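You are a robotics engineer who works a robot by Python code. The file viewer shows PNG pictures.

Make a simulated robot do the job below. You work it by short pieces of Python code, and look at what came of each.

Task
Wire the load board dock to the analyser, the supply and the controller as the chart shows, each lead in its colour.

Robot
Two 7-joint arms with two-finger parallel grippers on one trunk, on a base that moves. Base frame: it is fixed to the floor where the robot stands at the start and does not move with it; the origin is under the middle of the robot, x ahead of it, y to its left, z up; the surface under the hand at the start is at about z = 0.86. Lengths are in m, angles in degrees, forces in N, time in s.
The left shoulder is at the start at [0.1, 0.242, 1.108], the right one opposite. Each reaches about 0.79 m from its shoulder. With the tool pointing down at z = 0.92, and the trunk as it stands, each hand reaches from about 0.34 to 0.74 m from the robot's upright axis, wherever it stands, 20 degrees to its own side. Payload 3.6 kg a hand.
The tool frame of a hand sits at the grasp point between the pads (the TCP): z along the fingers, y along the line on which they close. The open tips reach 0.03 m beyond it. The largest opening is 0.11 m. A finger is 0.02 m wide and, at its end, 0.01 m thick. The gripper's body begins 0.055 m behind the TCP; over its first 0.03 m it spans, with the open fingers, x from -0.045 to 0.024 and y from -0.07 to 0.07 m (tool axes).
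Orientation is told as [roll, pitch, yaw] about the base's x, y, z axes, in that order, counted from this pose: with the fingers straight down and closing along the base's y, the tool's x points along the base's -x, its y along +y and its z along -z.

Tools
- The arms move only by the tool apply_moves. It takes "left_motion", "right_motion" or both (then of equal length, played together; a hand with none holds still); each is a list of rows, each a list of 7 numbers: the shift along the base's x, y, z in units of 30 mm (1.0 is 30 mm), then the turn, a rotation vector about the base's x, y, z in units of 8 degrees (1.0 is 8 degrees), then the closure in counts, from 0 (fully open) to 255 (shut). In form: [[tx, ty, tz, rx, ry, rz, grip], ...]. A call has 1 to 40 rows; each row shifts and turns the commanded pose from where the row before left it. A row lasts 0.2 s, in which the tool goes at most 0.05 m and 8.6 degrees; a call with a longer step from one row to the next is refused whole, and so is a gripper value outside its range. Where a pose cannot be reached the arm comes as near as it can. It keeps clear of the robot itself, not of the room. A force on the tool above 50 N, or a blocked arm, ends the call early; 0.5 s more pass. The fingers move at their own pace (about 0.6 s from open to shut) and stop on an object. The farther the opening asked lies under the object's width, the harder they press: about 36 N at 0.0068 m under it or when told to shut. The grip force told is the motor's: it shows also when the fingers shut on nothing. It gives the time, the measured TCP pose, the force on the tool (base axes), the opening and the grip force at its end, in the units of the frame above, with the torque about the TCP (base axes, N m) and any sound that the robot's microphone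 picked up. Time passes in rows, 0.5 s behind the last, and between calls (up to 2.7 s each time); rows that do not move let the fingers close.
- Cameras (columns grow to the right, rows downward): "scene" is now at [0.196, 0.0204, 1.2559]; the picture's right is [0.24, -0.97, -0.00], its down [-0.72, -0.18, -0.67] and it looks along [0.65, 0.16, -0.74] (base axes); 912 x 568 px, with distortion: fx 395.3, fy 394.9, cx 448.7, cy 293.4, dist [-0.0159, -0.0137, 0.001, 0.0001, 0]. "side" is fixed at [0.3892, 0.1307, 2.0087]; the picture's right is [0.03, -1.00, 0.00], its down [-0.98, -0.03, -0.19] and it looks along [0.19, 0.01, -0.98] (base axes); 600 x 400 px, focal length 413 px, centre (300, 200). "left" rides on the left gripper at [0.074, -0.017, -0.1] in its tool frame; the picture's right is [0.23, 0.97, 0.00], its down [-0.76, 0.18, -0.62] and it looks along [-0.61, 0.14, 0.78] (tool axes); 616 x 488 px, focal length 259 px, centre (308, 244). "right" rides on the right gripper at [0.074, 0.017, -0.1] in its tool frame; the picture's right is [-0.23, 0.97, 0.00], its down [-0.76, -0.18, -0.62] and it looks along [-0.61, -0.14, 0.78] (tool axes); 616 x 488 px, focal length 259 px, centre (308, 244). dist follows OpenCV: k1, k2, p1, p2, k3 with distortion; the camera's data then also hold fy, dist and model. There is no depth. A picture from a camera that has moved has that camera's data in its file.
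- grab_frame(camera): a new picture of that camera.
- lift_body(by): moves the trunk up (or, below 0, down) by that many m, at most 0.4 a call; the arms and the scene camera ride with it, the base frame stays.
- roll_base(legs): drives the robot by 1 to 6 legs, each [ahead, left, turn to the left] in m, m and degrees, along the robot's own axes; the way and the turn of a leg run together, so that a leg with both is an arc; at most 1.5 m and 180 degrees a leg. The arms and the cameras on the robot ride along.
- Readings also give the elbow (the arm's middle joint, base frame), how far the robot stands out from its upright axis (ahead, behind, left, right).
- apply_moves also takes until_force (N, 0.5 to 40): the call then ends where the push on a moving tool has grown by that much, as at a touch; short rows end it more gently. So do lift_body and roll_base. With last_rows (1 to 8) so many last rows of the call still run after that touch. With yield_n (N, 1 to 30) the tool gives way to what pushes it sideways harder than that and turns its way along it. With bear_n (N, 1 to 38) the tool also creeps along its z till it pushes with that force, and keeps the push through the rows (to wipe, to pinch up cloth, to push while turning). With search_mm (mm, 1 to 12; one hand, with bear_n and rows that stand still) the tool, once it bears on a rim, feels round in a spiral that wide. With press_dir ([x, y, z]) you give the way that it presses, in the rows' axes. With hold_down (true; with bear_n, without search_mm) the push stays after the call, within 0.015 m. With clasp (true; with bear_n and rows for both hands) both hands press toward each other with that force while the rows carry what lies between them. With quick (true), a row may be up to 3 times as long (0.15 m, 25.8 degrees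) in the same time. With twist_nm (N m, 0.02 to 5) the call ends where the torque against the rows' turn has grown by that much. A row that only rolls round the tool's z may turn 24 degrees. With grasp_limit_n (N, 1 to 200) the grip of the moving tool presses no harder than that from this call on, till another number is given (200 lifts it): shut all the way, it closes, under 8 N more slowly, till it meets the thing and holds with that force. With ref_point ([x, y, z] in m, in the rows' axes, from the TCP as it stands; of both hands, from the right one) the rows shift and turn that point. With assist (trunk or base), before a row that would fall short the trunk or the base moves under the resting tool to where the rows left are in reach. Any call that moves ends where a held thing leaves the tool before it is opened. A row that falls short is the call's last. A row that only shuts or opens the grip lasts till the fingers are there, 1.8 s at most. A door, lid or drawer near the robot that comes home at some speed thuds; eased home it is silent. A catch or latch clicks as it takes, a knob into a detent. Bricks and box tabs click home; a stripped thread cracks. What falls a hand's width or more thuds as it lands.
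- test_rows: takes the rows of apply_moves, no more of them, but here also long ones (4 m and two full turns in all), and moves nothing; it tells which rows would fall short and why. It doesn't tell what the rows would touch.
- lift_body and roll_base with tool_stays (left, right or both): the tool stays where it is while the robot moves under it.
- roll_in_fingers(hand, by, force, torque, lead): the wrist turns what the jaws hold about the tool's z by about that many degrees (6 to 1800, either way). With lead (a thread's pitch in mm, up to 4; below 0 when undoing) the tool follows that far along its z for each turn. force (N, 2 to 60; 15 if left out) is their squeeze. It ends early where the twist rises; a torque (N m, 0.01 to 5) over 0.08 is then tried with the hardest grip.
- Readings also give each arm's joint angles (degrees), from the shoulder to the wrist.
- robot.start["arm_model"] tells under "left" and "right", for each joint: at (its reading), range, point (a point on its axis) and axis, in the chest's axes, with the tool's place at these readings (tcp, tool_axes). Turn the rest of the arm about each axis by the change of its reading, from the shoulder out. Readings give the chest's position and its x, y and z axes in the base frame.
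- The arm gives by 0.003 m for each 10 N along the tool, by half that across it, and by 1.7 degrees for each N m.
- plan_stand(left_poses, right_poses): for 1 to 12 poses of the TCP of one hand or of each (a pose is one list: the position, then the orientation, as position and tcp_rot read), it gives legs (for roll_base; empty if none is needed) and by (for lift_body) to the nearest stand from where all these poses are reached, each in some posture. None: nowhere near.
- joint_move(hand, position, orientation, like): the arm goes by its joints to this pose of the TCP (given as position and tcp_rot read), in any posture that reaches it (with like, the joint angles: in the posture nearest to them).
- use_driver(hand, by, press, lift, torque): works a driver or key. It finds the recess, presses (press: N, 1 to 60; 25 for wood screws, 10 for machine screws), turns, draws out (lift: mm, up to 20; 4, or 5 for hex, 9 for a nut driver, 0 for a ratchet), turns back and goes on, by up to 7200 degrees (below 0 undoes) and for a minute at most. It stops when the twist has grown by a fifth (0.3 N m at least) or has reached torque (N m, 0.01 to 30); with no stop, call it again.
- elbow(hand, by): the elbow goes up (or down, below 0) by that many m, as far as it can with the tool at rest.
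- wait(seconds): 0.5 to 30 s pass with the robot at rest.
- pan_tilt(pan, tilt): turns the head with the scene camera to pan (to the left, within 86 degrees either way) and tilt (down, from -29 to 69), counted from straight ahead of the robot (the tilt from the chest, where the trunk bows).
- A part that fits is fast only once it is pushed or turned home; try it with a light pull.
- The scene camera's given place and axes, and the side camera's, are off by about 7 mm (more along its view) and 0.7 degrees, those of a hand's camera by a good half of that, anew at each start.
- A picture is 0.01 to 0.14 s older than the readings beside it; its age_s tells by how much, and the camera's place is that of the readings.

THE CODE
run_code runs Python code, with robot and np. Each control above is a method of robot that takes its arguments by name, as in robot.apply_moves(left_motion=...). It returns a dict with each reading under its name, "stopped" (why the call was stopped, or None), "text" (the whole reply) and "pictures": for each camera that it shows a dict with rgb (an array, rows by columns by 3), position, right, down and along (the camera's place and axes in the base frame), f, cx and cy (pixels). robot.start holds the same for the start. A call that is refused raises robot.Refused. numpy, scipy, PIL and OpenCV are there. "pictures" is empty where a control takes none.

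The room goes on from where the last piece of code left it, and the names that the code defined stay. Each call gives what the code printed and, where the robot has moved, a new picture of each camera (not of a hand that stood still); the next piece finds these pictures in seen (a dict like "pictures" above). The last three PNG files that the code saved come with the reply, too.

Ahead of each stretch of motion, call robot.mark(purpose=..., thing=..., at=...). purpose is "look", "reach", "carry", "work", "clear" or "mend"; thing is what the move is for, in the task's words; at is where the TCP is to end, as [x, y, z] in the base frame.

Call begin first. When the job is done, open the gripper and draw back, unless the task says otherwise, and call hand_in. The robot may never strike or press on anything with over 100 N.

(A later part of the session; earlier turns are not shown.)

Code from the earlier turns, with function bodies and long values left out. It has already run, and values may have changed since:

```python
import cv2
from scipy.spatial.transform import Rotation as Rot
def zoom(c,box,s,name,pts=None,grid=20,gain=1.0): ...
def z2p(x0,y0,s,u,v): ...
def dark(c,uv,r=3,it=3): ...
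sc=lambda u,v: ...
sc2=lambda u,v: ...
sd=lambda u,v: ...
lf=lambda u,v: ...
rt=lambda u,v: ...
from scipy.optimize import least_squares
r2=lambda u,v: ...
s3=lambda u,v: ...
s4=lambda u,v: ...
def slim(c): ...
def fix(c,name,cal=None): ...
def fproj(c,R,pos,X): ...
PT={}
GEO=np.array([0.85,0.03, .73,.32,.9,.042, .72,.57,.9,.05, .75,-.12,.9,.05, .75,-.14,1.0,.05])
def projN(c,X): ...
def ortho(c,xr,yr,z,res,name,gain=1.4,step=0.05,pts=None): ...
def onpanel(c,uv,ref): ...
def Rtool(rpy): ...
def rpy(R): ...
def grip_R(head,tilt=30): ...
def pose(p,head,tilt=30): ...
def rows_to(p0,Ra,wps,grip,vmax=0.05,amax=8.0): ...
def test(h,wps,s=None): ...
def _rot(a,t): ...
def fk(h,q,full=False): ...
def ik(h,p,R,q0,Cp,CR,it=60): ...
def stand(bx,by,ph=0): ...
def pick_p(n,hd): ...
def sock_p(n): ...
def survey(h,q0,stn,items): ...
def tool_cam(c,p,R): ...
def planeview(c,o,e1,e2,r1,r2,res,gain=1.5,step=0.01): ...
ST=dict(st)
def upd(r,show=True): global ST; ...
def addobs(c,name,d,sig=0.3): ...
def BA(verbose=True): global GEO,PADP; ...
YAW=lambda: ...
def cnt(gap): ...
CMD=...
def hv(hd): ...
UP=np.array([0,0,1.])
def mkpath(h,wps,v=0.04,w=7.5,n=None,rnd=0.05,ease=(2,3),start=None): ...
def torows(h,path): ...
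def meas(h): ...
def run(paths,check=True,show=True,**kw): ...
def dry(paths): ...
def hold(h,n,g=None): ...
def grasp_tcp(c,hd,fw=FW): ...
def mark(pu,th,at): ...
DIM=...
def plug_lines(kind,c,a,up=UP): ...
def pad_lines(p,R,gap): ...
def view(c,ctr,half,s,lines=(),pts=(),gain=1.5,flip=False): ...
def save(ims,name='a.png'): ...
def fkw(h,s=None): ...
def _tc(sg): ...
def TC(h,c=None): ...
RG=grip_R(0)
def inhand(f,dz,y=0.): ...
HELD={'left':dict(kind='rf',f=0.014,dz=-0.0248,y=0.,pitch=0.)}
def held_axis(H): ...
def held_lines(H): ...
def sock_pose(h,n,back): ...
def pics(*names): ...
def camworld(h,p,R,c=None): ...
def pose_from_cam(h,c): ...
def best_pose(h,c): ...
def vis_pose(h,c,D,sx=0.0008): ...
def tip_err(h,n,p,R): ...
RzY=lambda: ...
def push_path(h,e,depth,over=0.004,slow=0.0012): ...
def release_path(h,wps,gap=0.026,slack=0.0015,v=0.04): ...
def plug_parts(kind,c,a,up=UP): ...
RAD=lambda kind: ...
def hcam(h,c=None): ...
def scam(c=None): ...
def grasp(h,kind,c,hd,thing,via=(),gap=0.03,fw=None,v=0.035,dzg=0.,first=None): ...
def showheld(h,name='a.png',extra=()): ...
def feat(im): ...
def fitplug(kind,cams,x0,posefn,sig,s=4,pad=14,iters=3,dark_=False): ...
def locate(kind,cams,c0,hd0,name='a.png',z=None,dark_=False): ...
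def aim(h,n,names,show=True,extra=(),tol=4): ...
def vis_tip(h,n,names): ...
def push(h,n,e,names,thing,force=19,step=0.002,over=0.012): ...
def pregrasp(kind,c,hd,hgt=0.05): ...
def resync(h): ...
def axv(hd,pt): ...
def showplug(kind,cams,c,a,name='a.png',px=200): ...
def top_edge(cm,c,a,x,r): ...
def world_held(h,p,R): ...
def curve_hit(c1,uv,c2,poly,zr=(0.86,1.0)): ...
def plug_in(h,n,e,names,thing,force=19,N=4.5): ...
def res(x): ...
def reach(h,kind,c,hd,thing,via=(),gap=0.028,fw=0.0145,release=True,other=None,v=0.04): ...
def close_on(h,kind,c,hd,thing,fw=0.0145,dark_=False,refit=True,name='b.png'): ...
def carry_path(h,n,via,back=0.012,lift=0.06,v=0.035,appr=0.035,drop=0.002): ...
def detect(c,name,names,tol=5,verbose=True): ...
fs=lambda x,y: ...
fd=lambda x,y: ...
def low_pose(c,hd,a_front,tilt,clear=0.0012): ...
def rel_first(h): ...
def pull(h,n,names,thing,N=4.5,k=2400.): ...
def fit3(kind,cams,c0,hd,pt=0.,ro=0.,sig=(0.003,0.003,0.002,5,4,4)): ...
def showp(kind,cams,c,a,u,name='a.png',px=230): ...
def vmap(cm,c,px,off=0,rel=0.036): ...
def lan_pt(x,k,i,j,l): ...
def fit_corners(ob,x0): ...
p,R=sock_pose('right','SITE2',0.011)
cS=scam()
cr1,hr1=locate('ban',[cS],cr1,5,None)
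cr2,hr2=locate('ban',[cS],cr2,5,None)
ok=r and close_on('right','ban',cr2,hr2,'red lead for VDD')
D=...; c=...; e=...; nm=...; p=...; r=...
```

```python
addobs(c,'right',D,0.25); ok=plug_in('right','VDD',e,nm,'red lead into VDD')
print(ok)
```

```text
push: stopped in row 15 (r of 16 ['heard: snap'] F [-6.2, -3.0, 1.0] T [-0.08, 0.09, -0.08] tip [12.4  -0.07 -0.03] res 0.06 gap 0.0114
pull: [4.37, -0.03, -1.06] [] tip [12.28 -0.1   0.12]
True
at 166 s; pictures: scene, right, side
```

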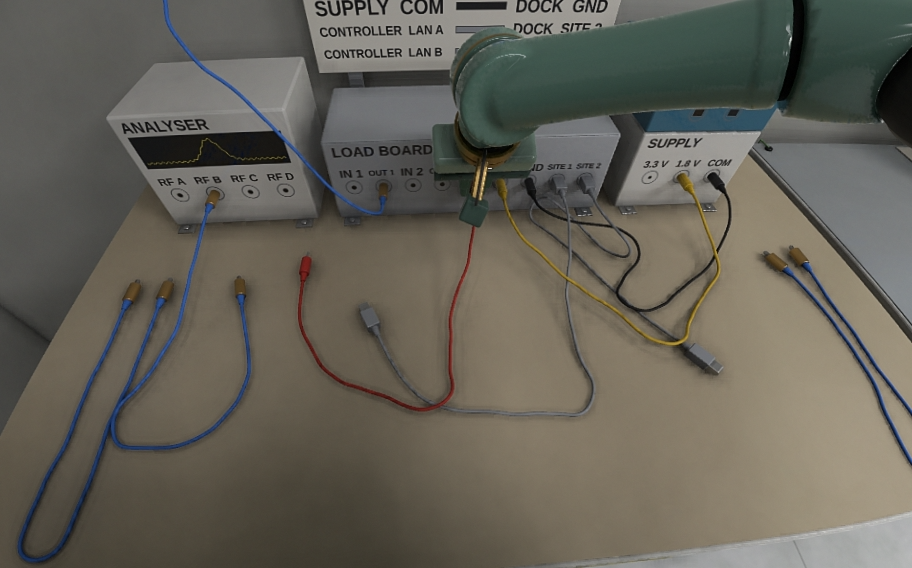

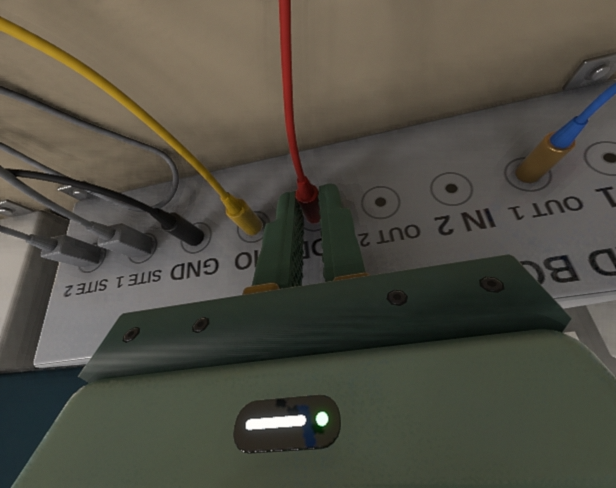

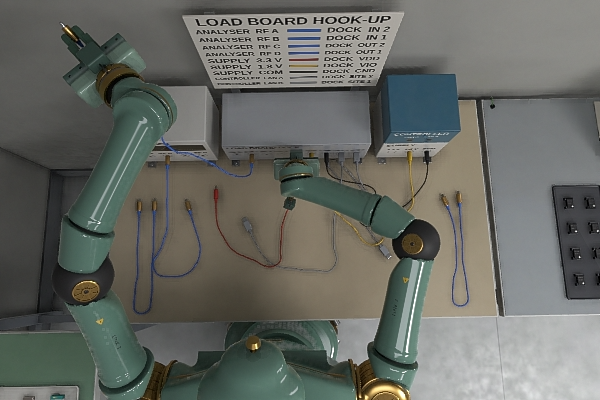

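```python
import inspect
sc=scam()
cr1,hr1=locate('ban',[sc],cr1,5,'a.png')
ortho(sc,(0.3,0.76),(-0.4,0.65),GEO[0]+0.003,0.001,'b.png',gain=1.3)
print(CMD['right'][0],ST['right_joint angles'],ST['right_elbow'],ST['left_elbow'])
```

```text
plug [0.6122 0.3699 0.8668] hd 2.9
[0.6901 0.1452 0.9392] [120.1, 17.5, -115.3, 88.4, 96.7, -71.5, 96.3] [0.4578, -0.096, 1.191] [0.3779, 0.4848, 1.3148]
at 166 s; pictures: a.png, b.png
```

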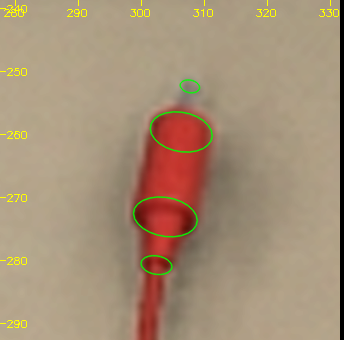

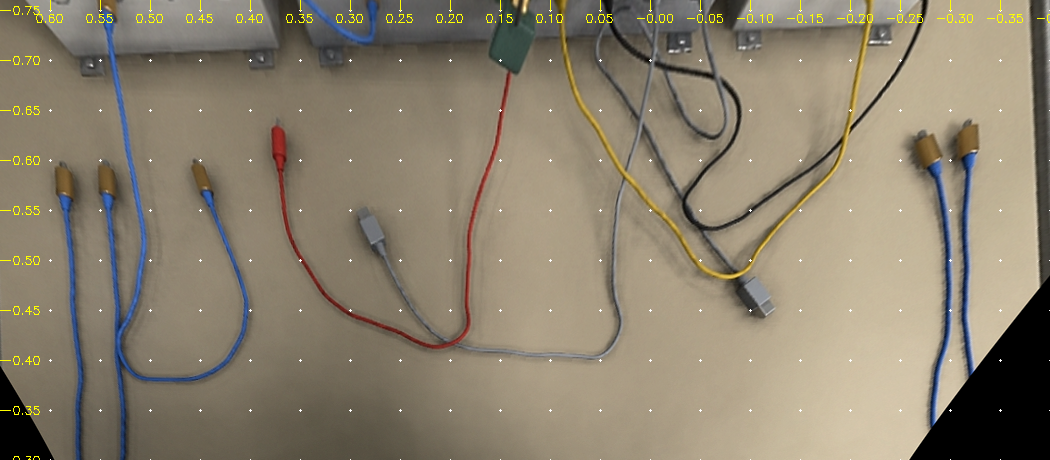

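```python
r=reach('right','ban',cr1,hr1,'red lead, supply end',via=[((0.605,0.22,0.975),)])
if r: 
    cm=hcam('right');c2,h2=locate('ban',[cm],cr1,hr1,'a.png');print((c2-cr1)*1000)
```

```text
reach None F [-0.3, -1.3, 0.5] q [ 113  -19 -113   68  100  -80  115] []
plug [0.6101 0.3714 0.8668] hd 2.5
[-2.1518  1.5041  0.    ]
at 170 s; pictures: scene, right, side, a.png
```

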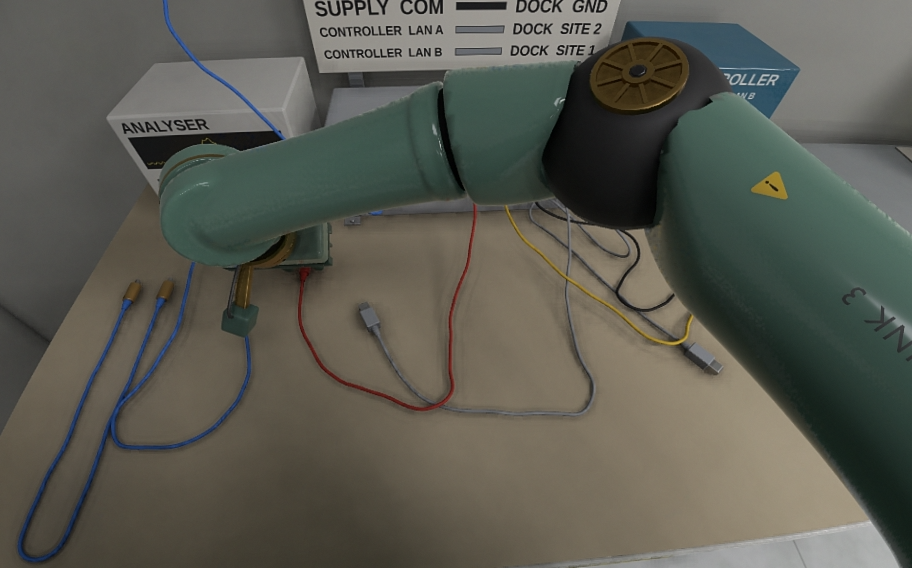

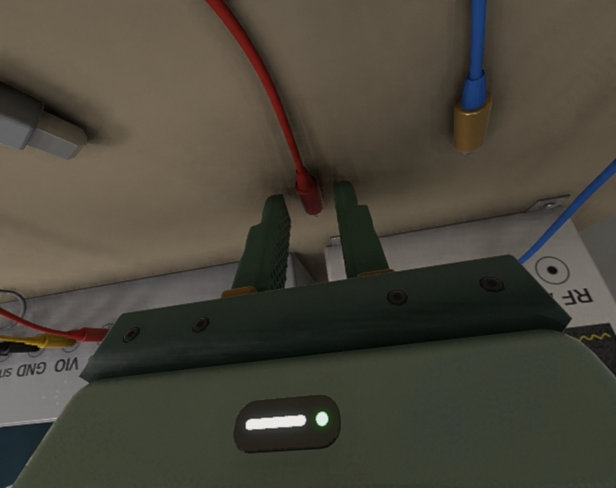

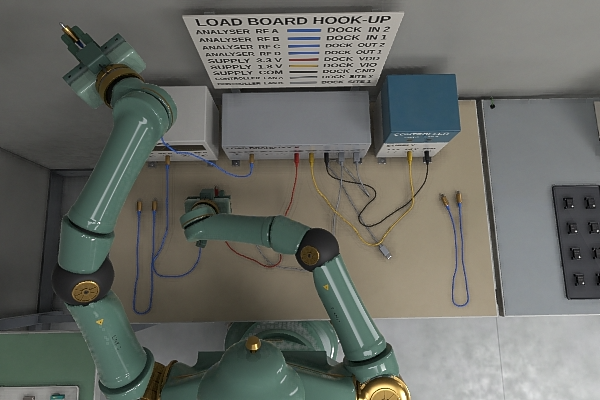

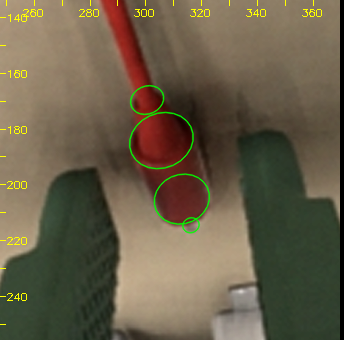

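```python
ok=close_on('right','ban',cr1,hr1,'red lead, supply end');print(ok,HELD['right'])
```

```text
plug [0.6101 0.3714 0.8668] hd 2.2
refit d [-2.   1.6  0. ]
held [ 13.6   0.5 -25.2] gap 0.0113 F [0.0, -0.8, -0.8]
True {'kind': 'ban', 'f': np.float64(0.013623355157795274), 'dz': np.float64(-0.025168076864327982), 'y': 0.0, 'pitch': 0.0}
at 171 s; pictures: scene, right, side, b.png
```

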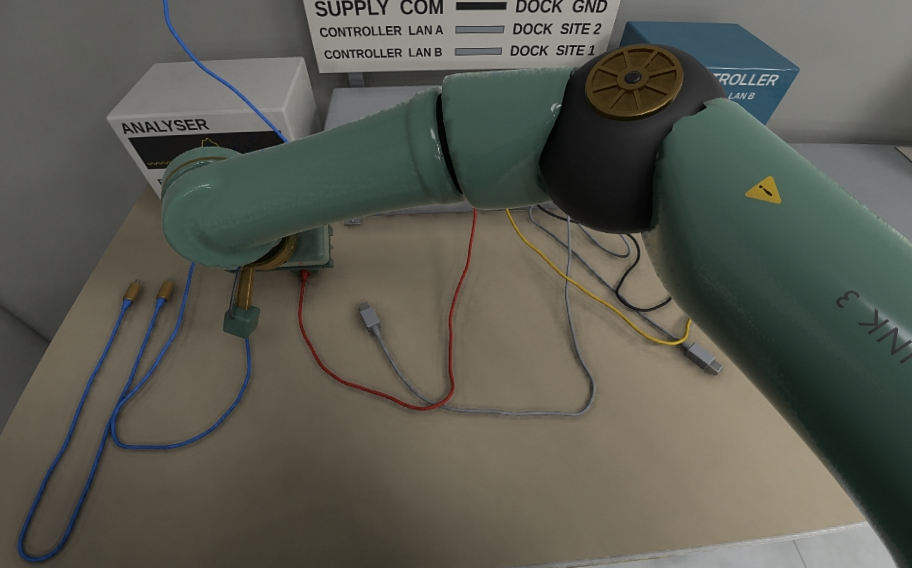

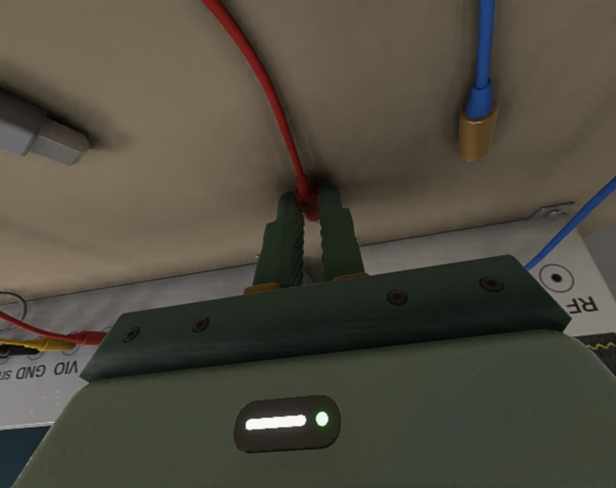

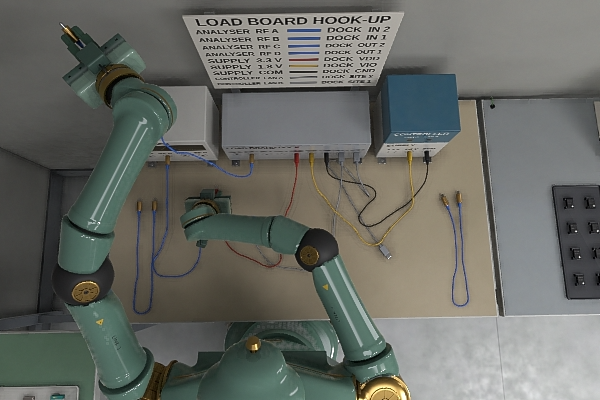

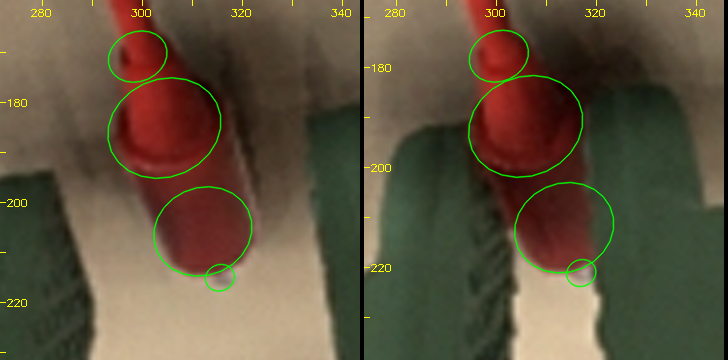

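```python
R0=grip_R(YAW())
pth,p=carry_path('right','V33',[((0.575,0.27,1.13),R0),((0.59,0.06,1.19),R0),((0.635,-0.10,1.09),R0)],back=0.02,lift=0.08,v=0.038,appr=0.02,drop=0.012)
print(len(pth),p,dry({'right':pth}))
mark('carry','red lead to 3.3 V',p)
r=run({'right':pth})
c=pics('right')['right'];w=hcam('right',c)
t=TC('right',c);ctr=projN(t,inhand(0.014,-0.025))
save([view(t,ctr+[0,15],44,6,held_lines(HELD['right']),gain=1.9),view(w,ctr+[0,15],44,6,pts=[PT['V33']],gain=1.9)])
```

```text
25 [ 0.6656 -0.1207  0.9173] every row is in reach
t 176.1 stopped: None
  > right joints allow a turn about the tool's z of: [90.0, -290.0]
  right [0.6653, -0.1228, 0.9182] [-2.6, -60.1, 6.4] F [0.1, -0.8, 1.0] T [0.0, 0.01, -0.02] gap 0.0113 gf 35.8 q [  96   71 -101  117   32  -52   92]
  meas-cmd right [-0.3 -2.1  0.9] [  0.41 -30.15   2.21]
at 176 s; pictures: scene, right, side, a.png
```

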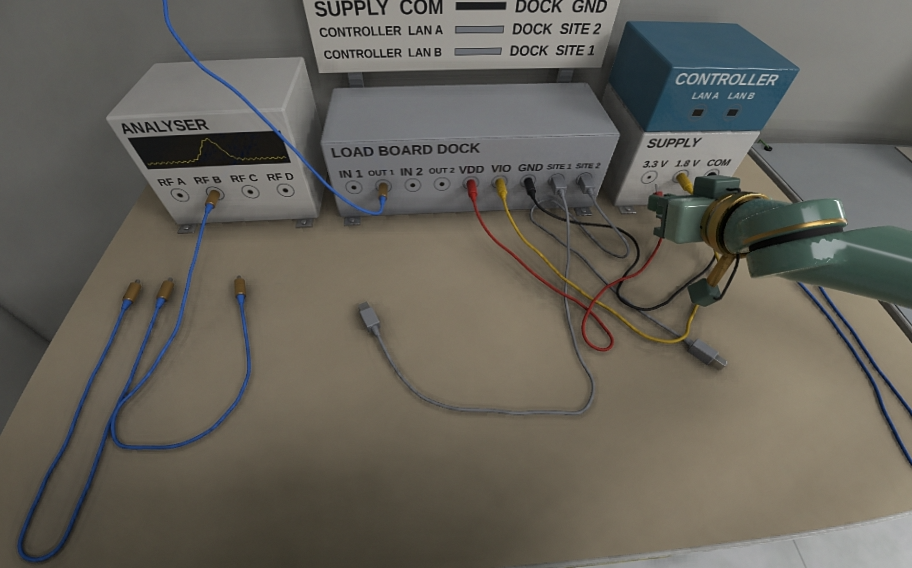

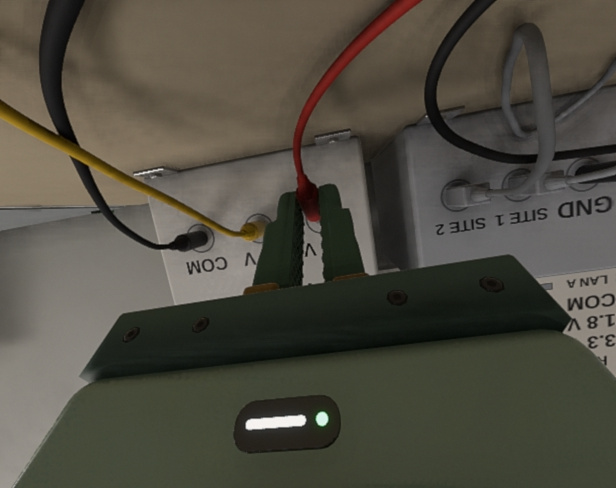

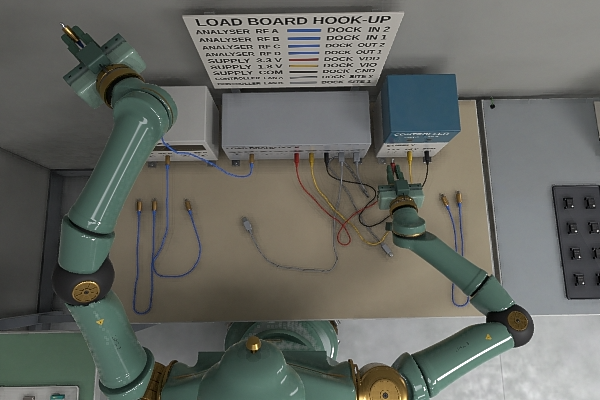

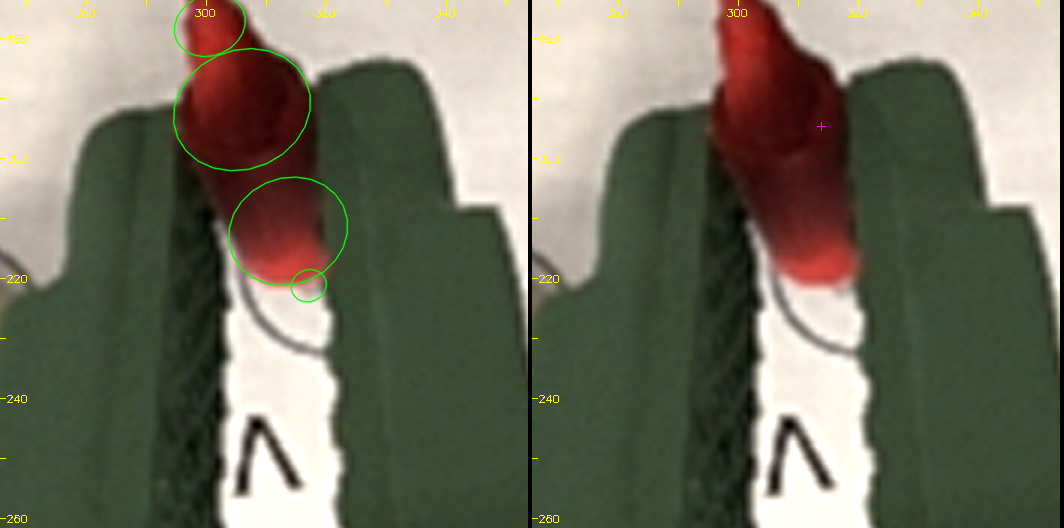

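```python
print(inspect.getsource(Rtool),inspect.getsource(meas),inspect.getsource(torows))
R0=np.diag([-1.,1,-1])
print(np.round(Rtool([0,0,0]),3), np.round(RG-grip_R(0),4))
pm,Rm=meas('right');print(pm,CMD['right'][0],np.degrees(Rot.from_matrix(Rm@CMD['right'][1].T).as_rotvec()).round(2))
print(tip_err('right','V33',pm,Rm)*1000, sock_pose('right','V33',0.012)[0])
w=hcam('right',c)
save([view(w,ctr+[0,15],44,6,pts=[PT['V33']],gain=1.9),view(w,ctr+[-40,15],100,2.64,pts=[PT[k] for k in ['V33','V18','COM']],gain=1.5)])
```

```text
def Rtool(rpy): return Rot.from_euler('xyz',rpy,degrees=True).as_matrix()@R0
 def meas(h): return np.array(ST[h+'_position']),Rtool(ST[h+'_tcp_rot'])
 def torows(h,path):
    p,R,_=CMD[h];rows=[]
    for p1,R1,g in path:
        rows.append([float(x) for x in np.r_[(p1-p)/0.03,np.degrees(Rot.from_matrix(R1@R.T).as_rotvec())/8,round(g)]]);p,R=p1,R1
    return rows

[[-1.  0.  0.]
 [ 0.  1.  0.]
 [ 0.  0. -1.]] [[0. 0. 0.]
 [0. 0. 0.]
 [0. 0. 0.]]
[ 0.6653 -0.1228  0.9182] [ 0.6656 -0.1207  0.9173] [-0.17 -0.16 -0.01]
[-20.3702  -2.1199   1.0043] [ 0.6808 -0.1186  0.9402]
at 176 s; pictures: a.png
```

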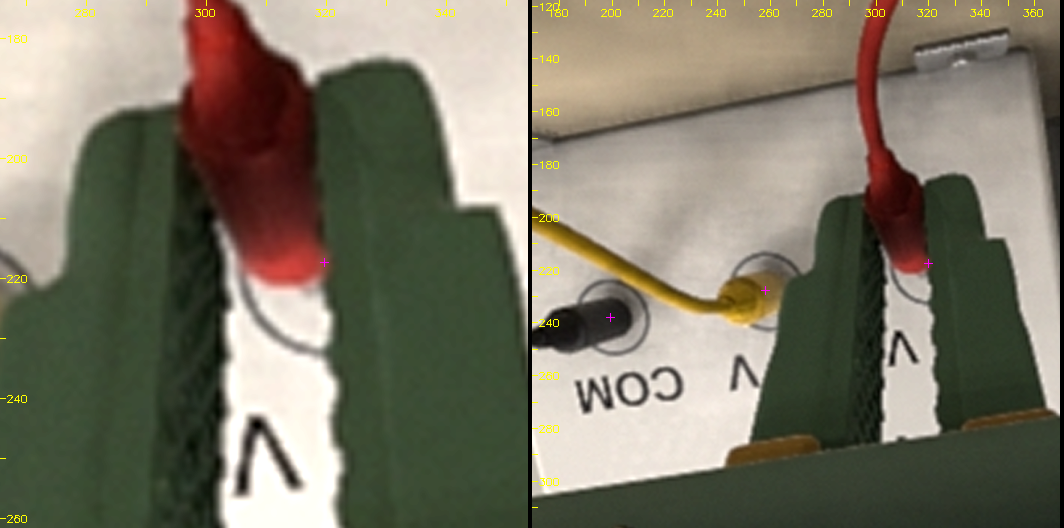

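```python
resync('right')
p,Rs=sock_pose('right','V33',0.013)
pth=mkpath('right',[(p,Rs)],v=0.02,w=7.5,ease=(1,2))
print(len(pth),[ (tip_err('right','V33',a,b)*1000).round(1) for a,b,_ in pth])
mark('mend','red lead to 3.3 V',p)
r=run({'right':pth})
c=pics('right')['right'];w=hcam('right',c);t=TC('right',c)
def ringpts(n,rad,k=72):
    th=np.linspace(0,2*np.pi,k,endpoint=False);ey=RzY()[:,1]
    return PT[n]+rad*(np.cos(th)[:,None]*ey+np.sin(th)[:,None]*UP)
save([view(t,ctr+[0,15],44,6,held_lines(HELD['right']),gain=1.9),view(w,ctr+[-45,20],88,3,lines=[ringpts(k,0.0115) for k in ['V33','V18','COM']],pts=[PT[k] for k in ['V33','V18','COM']],gain=1.5)])
```

```text
6 [array([-18.9,  -1.1,   0.9]), array([-16.5,  -0.9,   0.4]), array([-14.8,  -0.6,   0. ]), array([-13.6,  -0.3,  -0.1]), array([-13.1,  -0.1,  -0.1]), array([-13.,   0.,   0.])]
t 177.8 stopped: None
  > right joints allow a turn about the tool's z of: [100.0, -230.0]
  right [0.6809, -0.1192, 0.9384] [0.3, -30.1, 2.3] F [0.3, 0.4, -0.5] T [-0.03, 0.01, -0.05] gap 0.0113 gf 36.4 q [ 112   60 -104  100   93  -72   65]
  meas-cmd right [ 1.1 -0.6 -1.8] [ 0.26 -0.09  0.22]
at 178 s; pictures: scene, right, side, a.png
```

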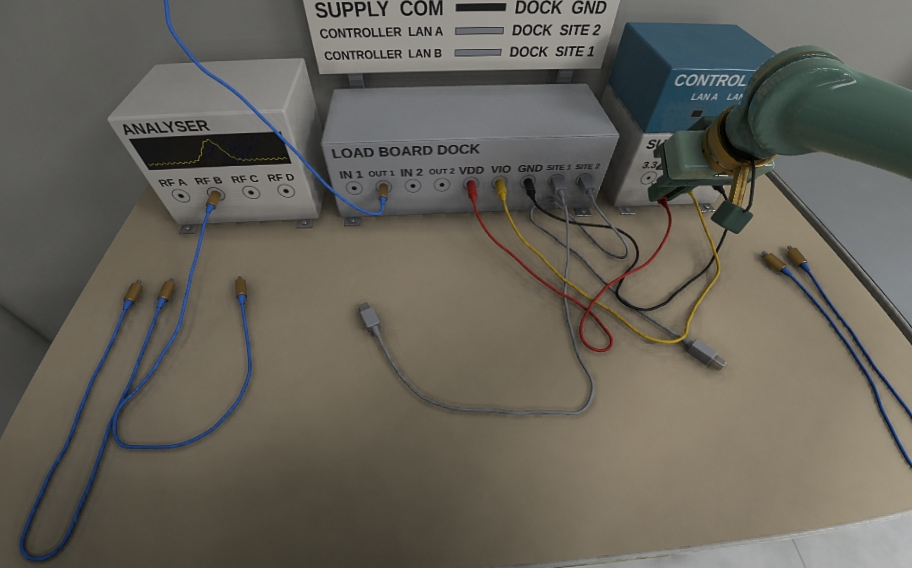

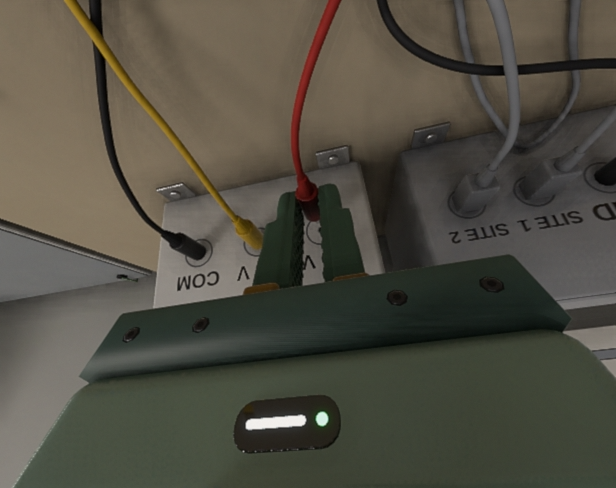

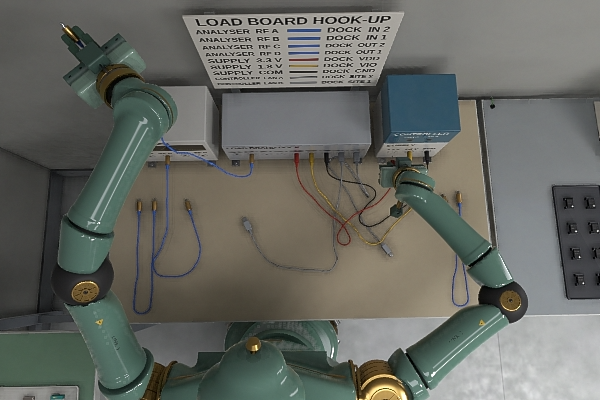

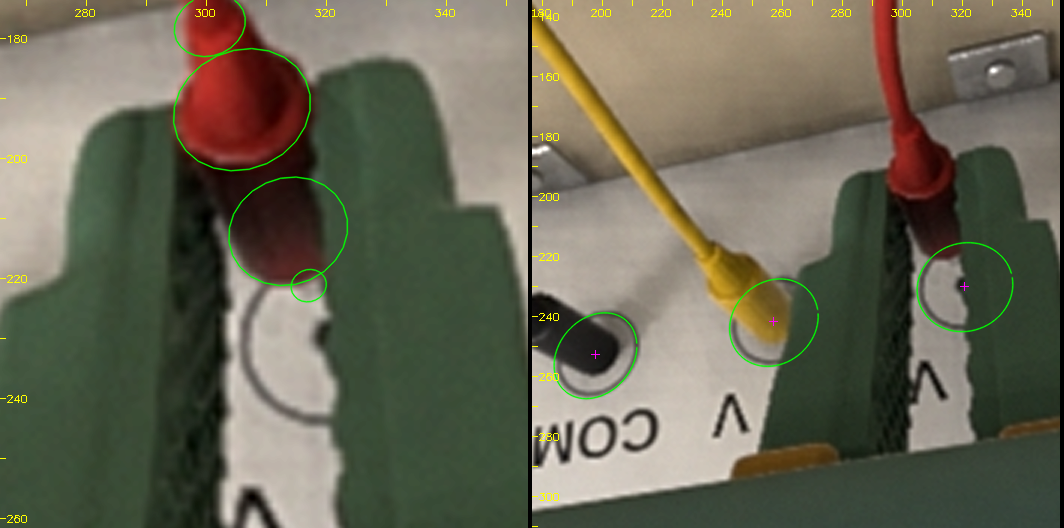

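```python
from scipy.ndimage import map_coordinates
RRAD={'ban':0.0108}
def ring_obs(w,names,rad,span=0.0022,k=72,thr=0.16):
    g=w['rgb'].astype(float);gm=g.mean(2);sat=(g.max(2)-g.min(2))/(g.max(2)+1);out=[]
    rr=np.linspace(-span,span,45);th=np.linspace(0,2*np.pi,k,endpoint=False);ey=RzY()[:,1]
    for n in names:
        for t in th:
            d=np.cos(t)*ey+np.sin(t)*UP
            f=lambda r_:projN(w,PT[n]+(rad+np.atleast_1d(r_))[:,None]*d)
            S=lambda im,r_:map_coordinates(im,f(r_)[:,::-1].T,order=1,mode='nearest')
            v0=S(gm,rr);va=S(gm,rr-0.0017);vb=S(gm,rr+0.0017)
            sc_=(np.minimum(va,vb)-v0)/(np.maximum(va,vb)+1);i=sc_.argmax()
            if sc_[i]<thr or i in(0,len(rr)-1) or abs(va[i]-vb[i])>0.18*max(va[i],vb[i]): continue
            if max(S(sat,rr[i]+np.array([-0.0017,0,0.0017])))>0.25: continue
            r2=rr[i]+np.linspace(-0.0015,0.0015,31);v=S(gm,r2);wt=np.clip(np.linspace(v[0],v[-1],31)-v,0,None)**2
            out.append((n,f((wt*r2).sum()/wt.sum())[0]))
    return out
def ring_pose(h,c,names,rad,sx=0.0008,show=False):
    p,R=best_pose(h,c);x=np.zeros(7);Rz=RzY()
    for it in range(3):
        w=camworld(h,p+x[:3],Rot.from_rotvec(x[3:6]).as_matrix()@R,c);ob=ring_obs(w,names,rad+x[6],span=0.003 if it==0 else 0.0015)
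        if len(ob)<8: print('few ring points',len(ob));return p,R,x[:3],np.array([9.]),ob
        uv=np.array([o[1] for o in ob]);P=np.array([PT[o[0]] for o in ob])
        def res(x):
            w=camworld(h,p+x[:3],Rot.from_rotvec(x[3:6]).as_matrix()@R,c)
            d=((uv[:,0]-w['cx'])/w['f'])[:,None]*np.array(w['right'])+((uv[:,1]-w['cy'])/w['f'])[:,None]*np.array(w['down'])+np.array(w['along'])
            s=((P-w['position'])@Rz[:,0])/(d@Rz[:,0]);X=w['position']+d*s[:,None]
            return np.r_[(np.linalg.norm(X-P,axis=1)-rad-x[6])/0.0004,x[:3]/[sx,0.002,0.002],x[3:6]/np.radians(0.1),x[6]/0.0003]
        s=least_squares(res,x,x_scale=0.001,loss='cauchy',f_scale=1);x=s.x
    rs=s.fun[:len(ob)]*0.4
    if show: print('ring n',{n:sum(o[0]==n for o in ob) for n in names},'rms mm %.2f'%np.sqrt(np.median(rs**2)),'rad',round(rad+x[6],5))
    return p+x[:3],Rot.from_rotvec(x[3:6]).as_matrix()@R,x[:3],rs,ob
def aim2(h,n,names,rad=0.0108,half=88):
    c=pics(h)[h];pv,Rv,dx,rs,ob=ring_pose(h,c,names,rad,show=True);e=tip_err(h,n,pv,Rv)
    print('vis-meas',(dx*1000).round(1),'tip err',(e*1000).round(2),'cmd',(tip_err(h,n,*CMD[h][:2])*1000).round(2))
    t=TC(h,c);ctr=projN(t,inhand(0.014,-0.025));w=camworld(h,pv,Rv,c);cc=np.mean([projN(w,PT[k]) for k in names],0)
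    im=view(w,cc,half,264/half,pts=[PT[k] for k in names],gain=1.5);s=264/half;x0,y0=int(round(cc[0]))-half,int(round(cc[1]))-half
    for _,q in ob: cv2.circle(im,(int((q[0]-x0+.5)*s),int((q[1]-y0+.5)*s)),1,(0,255,0),-1)
    save([view(t,ctr+[0,15],44,6,held_lines(HELD[h]),gain=1.9),im]);return e,c
e,c=aim2('right','V33',['V33','V18','COM'])
def vis_tip(h,n,names):
    c=pics(h)[h]
    if names and names[0]=='rings':
        pv,Rv,dx,rs,ob=ring_pose(h,c,names[2:],names[1]);return tip_err(h,n,pv,Rv),np.sqrt(np.median(rs**2))
    try:
        D=detect(c,h,names,tol=4,verbose=False);pv,Rv,dx,rs=vis_pose(h,c,D);return tip_err(h,n,pv,Rv),np.abs(rs).max()
    except Exception: return tip_err(h,n,*best_pose(h,c)),-1
```

```text
ring n {'V33': 26, 'V18': 22, 'COM': 44} rms mm 0.03 rad 0.01088
vis-meas [-0.4 -0.4  0.4] tip err [-12.68  -0.94  -0.91] cmd [-13.   0.   0.]
at 178 s; pictures: a.png
```

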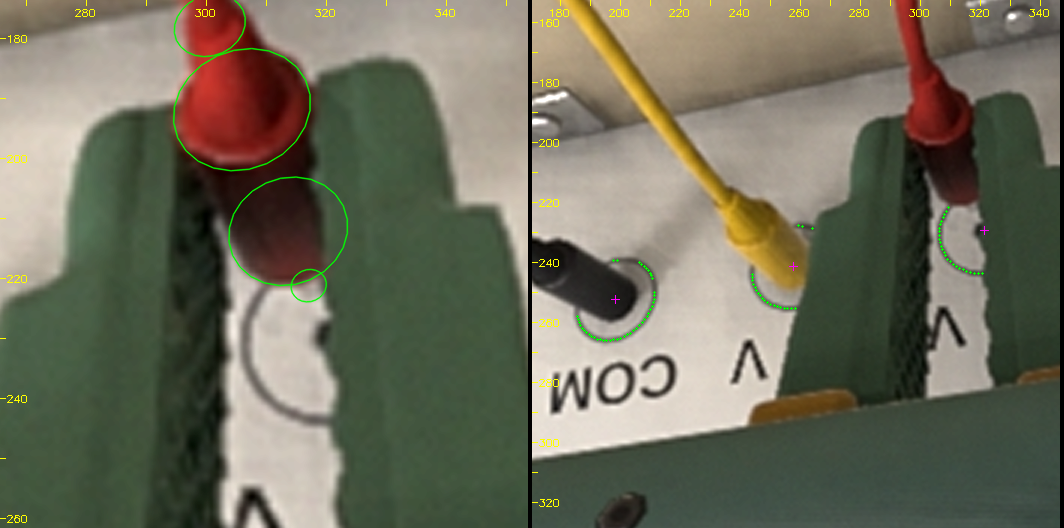

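```python
nm=['rings',0.01088,'V33','V18','COM']
ok=plug_in('right','V33',e,nm,'red lead into 3.3 V');print(ok)
sc=scam();ortho(sc,(0.36,0.76),(-0.35,0.35),GEO[0]+0.003,0.0007,'b.png',gain=1.4)
```

```text
push: stopped in row 16 (r of 17 ['heard: snap'] F [-7.7, -1.8, 1.9] T [-0.08, 0.18, -0.06] tip [11.92 -0.05  0.12] res 0.04 gap 0.0113
pull: [5.63, -1.34, -0.31] [] tip [11.78 -0.04  0.38]
True
at 182 s; pictures: scene, right, side, b.png
```

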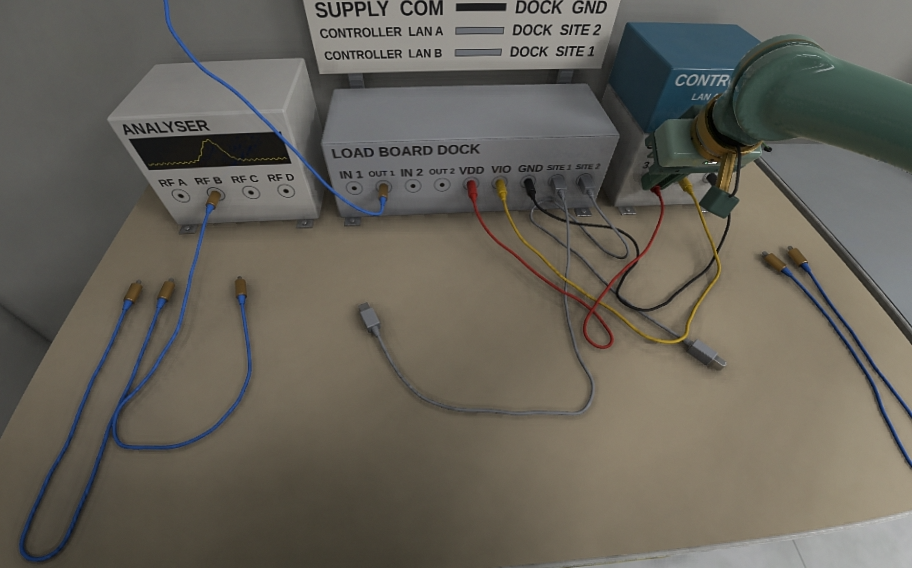

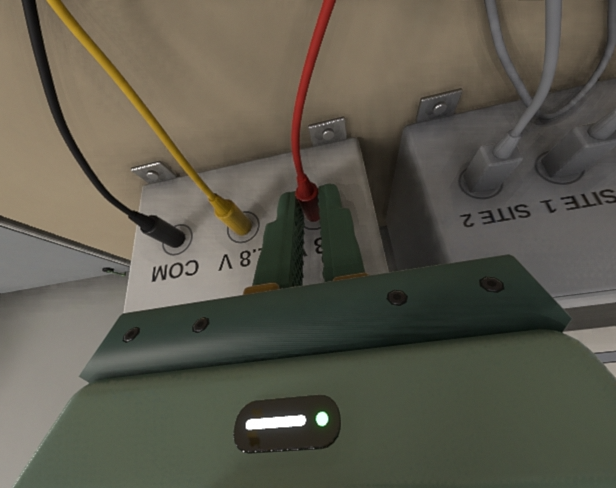

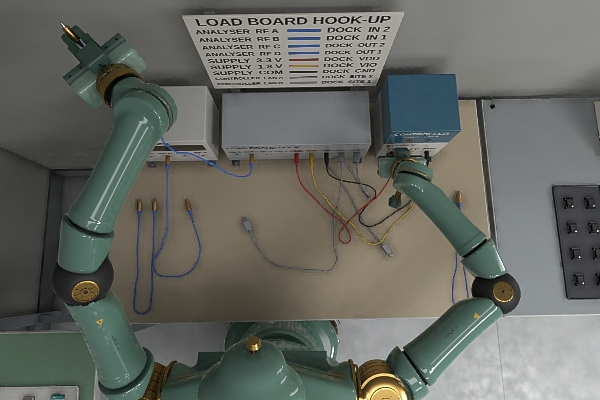

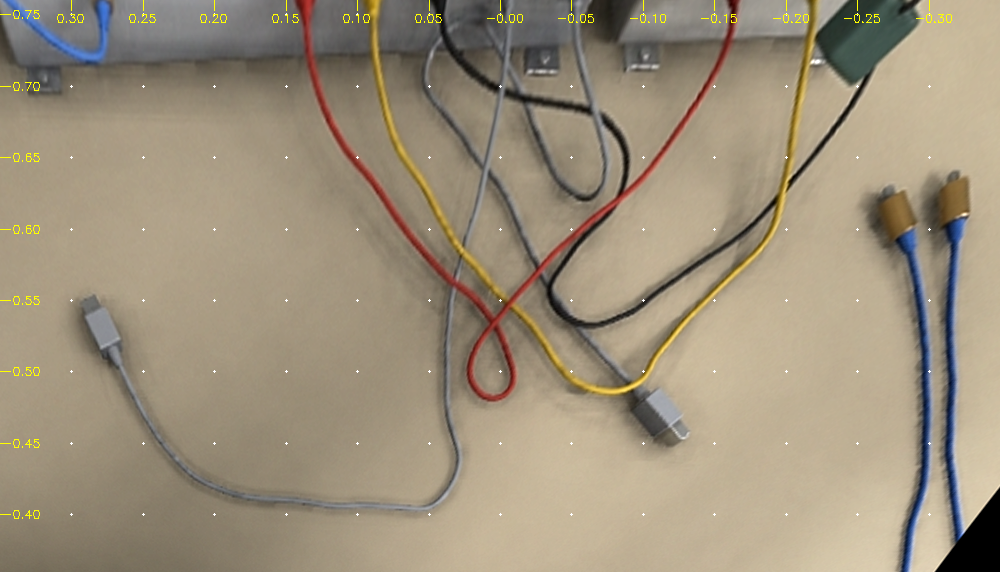

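```python
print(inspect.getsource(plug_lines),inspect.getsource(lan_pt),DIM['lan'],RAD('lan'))
P=pics('scene','side');sc=scam(P['scene']);sd=fix(P['side'],'side')
cg,hg=locate('lan',[sc],(0.466,-0.111),222,None)
c0=np.array([0.466,-0.111,GEO[0]+0.006])
save([view(sc,projN(sc,c0),30,9,gain=1.8),view(sc,projN(sc,c0),30,9,plug_lines('lan',cg,hv(hg)),gain=1.8),view(sd,projN(sd,c0),18,15,gain=1.6)],'a.png')
c1=np.array([0.529,0.279,GEO[0]+0.006])
save([view(sc,projN(sc,c1),30,9,gain=1.8),view(sd,projN(sd,c1),18,15,gain=1.6)],'b.png')
```

```text
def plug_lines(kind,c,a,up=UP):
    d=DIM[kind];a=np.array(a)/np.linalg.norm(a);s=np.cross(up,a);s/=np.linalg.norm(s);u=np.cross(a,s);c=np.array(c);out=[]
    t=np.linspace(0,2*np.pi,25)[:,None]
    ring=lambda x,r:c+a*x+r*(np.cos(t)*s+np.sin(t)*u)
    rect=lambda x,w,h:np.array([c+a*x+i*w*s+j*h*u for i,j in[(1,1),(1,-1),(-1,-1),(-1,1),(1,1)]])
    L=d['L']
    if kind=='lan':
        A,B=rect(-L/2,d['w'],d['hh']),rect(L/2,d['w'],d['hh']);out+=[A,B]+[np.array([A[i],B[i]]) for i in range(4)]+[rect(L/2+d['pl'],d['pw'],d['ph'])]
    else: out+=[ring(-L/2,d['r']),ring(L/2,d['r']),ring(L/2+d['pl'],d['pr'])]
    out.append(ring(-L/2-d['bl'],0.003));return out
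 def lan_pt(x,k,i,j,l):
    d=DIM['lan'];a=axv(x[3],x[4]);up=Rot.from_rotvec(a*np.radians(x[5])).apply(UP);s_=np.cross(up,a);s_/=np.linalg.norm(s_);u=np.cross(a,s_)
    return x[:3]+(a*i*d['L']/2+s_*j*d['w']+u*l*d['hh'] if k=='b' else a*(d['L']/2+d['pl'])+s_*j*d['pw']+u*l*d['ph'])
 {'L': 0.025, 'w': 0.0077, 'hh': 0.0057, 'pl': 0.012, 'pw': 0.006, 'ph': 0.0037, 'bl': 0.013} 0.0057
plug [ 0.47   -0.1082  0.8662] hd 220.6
at 182 s; pictures: a.png, b.png
```

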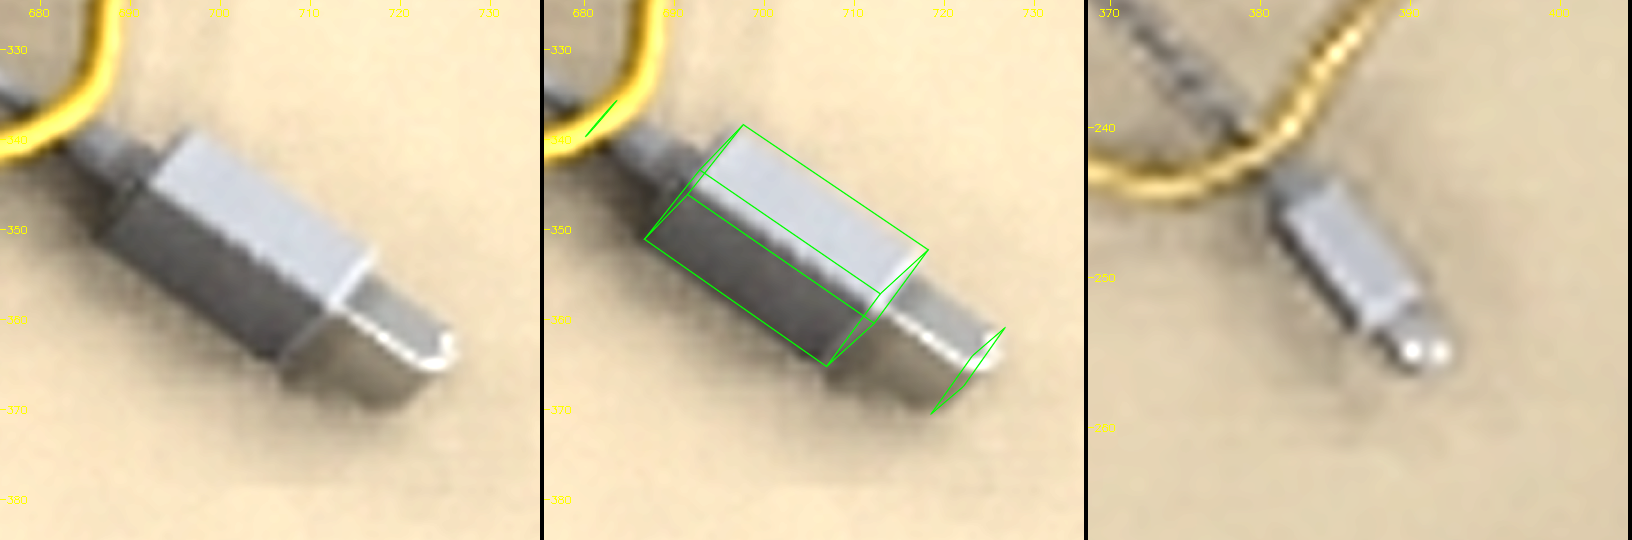

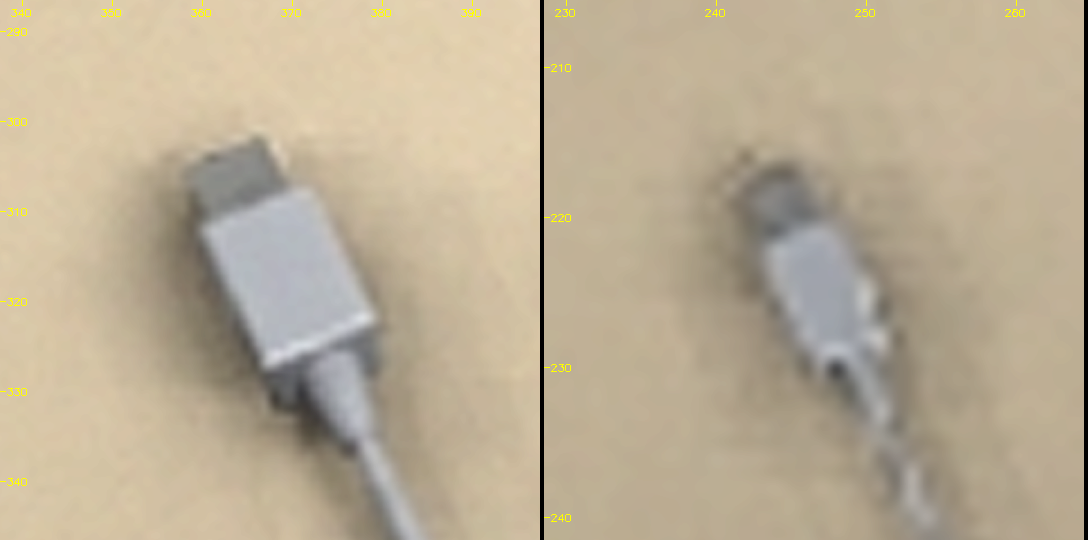

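```python
u0,v0=np.round(projN(sc,c0)).astype(int)-30
fm=lambda x,y:np.array([u0+(x+.5)/9-.5,v0+(y+.5)/9-.5])
pts_=dict(A=fm(196,128),B=fm(148,186),C=fm(376,250),D=fm(333,308),E=fm(98,238),F=fm(280,362))
# near side = to the plug's right or left?
a=hv(221);s_=np.cross(UP,a);print('left of plug',s_,'cam dir',sc['position']-c0)
for roll in (0,90,-90):
    x0=np.r_[0.469,-0.109,GEO[0]+0.0077,221,0,roll]
    corners=[(j,l) for j in(-1,1) for l in(-1,1)]
    def pick(side,top): 
        return max(corners,key=lambda q:(lan_pt(x0,'b',0,*q)-x0[:3])@(s_*side+UP*top))
    ob=[(sc,'b',-1,*pick(1,1),pts_['A']),(sc,'b',-1,*pick(-1,1),pts_['B']),(sc,'b',1,*pick(1,1),pts_['C']),(sc,'b',1,*pick(-1,1),pts_['D']),(sc,'b',-1,*pick(-1,-1),pts_['E']),(sc,'b',1,*pick(-1,-1),pts_['F'])]
    res=lambda x:np.r_[np.concatenate([projN(cm,lan_pt(x,k,i,j,l))-uv for cm,k,i,j,l,uv in ob]),(min(lan_pt(x,'b',i,j,l)[2] for i in(-1,1) for j in(-1,1) for l in(-1,1))-GEO[0])/0.001]
    s=least_squares(res,x0,x_scale=[.001]*3+[1]*3,loss='soft_l1');print(roll,s.x.round(4),s.fun.round(1),s.cost)
    if roll==90: xg=s.x
a=axv(xg[3],xg[4]);up=Rot.from_rotvec(a*np.radians(xg[5])).apply(UP)
L=plug_lines('lan',xg[:3],a,up)
save([view(sc,projN(sc,c0),30,9,L,gain=1.8),view(sd,projN(sd,c0),18,15,L,gain=1.6)],'a.png')
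cs=pics('scene')['scene']
save([view(sc,projN(sc,(PT['LANA']+PT['LANB'])/2),40,7,gain=1.8),view(hcam('right'),[500,165],60,4.6,gain=2.2)],'b.png')
```

```text
left of plug [ 0.6561 -0.7547  0.    ] cam dir [-0.2098  0.3068  0.3941]
0 [  0.4694  -0.1067   0.8675 220.1125   0.7458  -9.8247] [-0.4 -0.3 -0.2 -0.4  0.2  0.   0.2  0.4 -0.  -0.1  0.1  0.3 -0.1] 0.3746304106308973
90 [  0.4686  -0.1055   0.8689 220.6868   0.9511  96.5515] [-0.4 -0.2 -0.2 -0.3  0.6  0.1  0.3  0.4 -0.2 -0.1 -0.   0.1 -0.1] 0.5092100627078859
-90 [  0.4686  -0.1055   0.8689 220.6869   0.951  -83.4485] [-0.4 -0.2 -0.2 -0.3  0.6  0.1  0.3  0.4 -0.2 -0.1 -0.   0.1 -0.1] 0.5092100623313107
at 182 s; pictures: a.png, b.png
```

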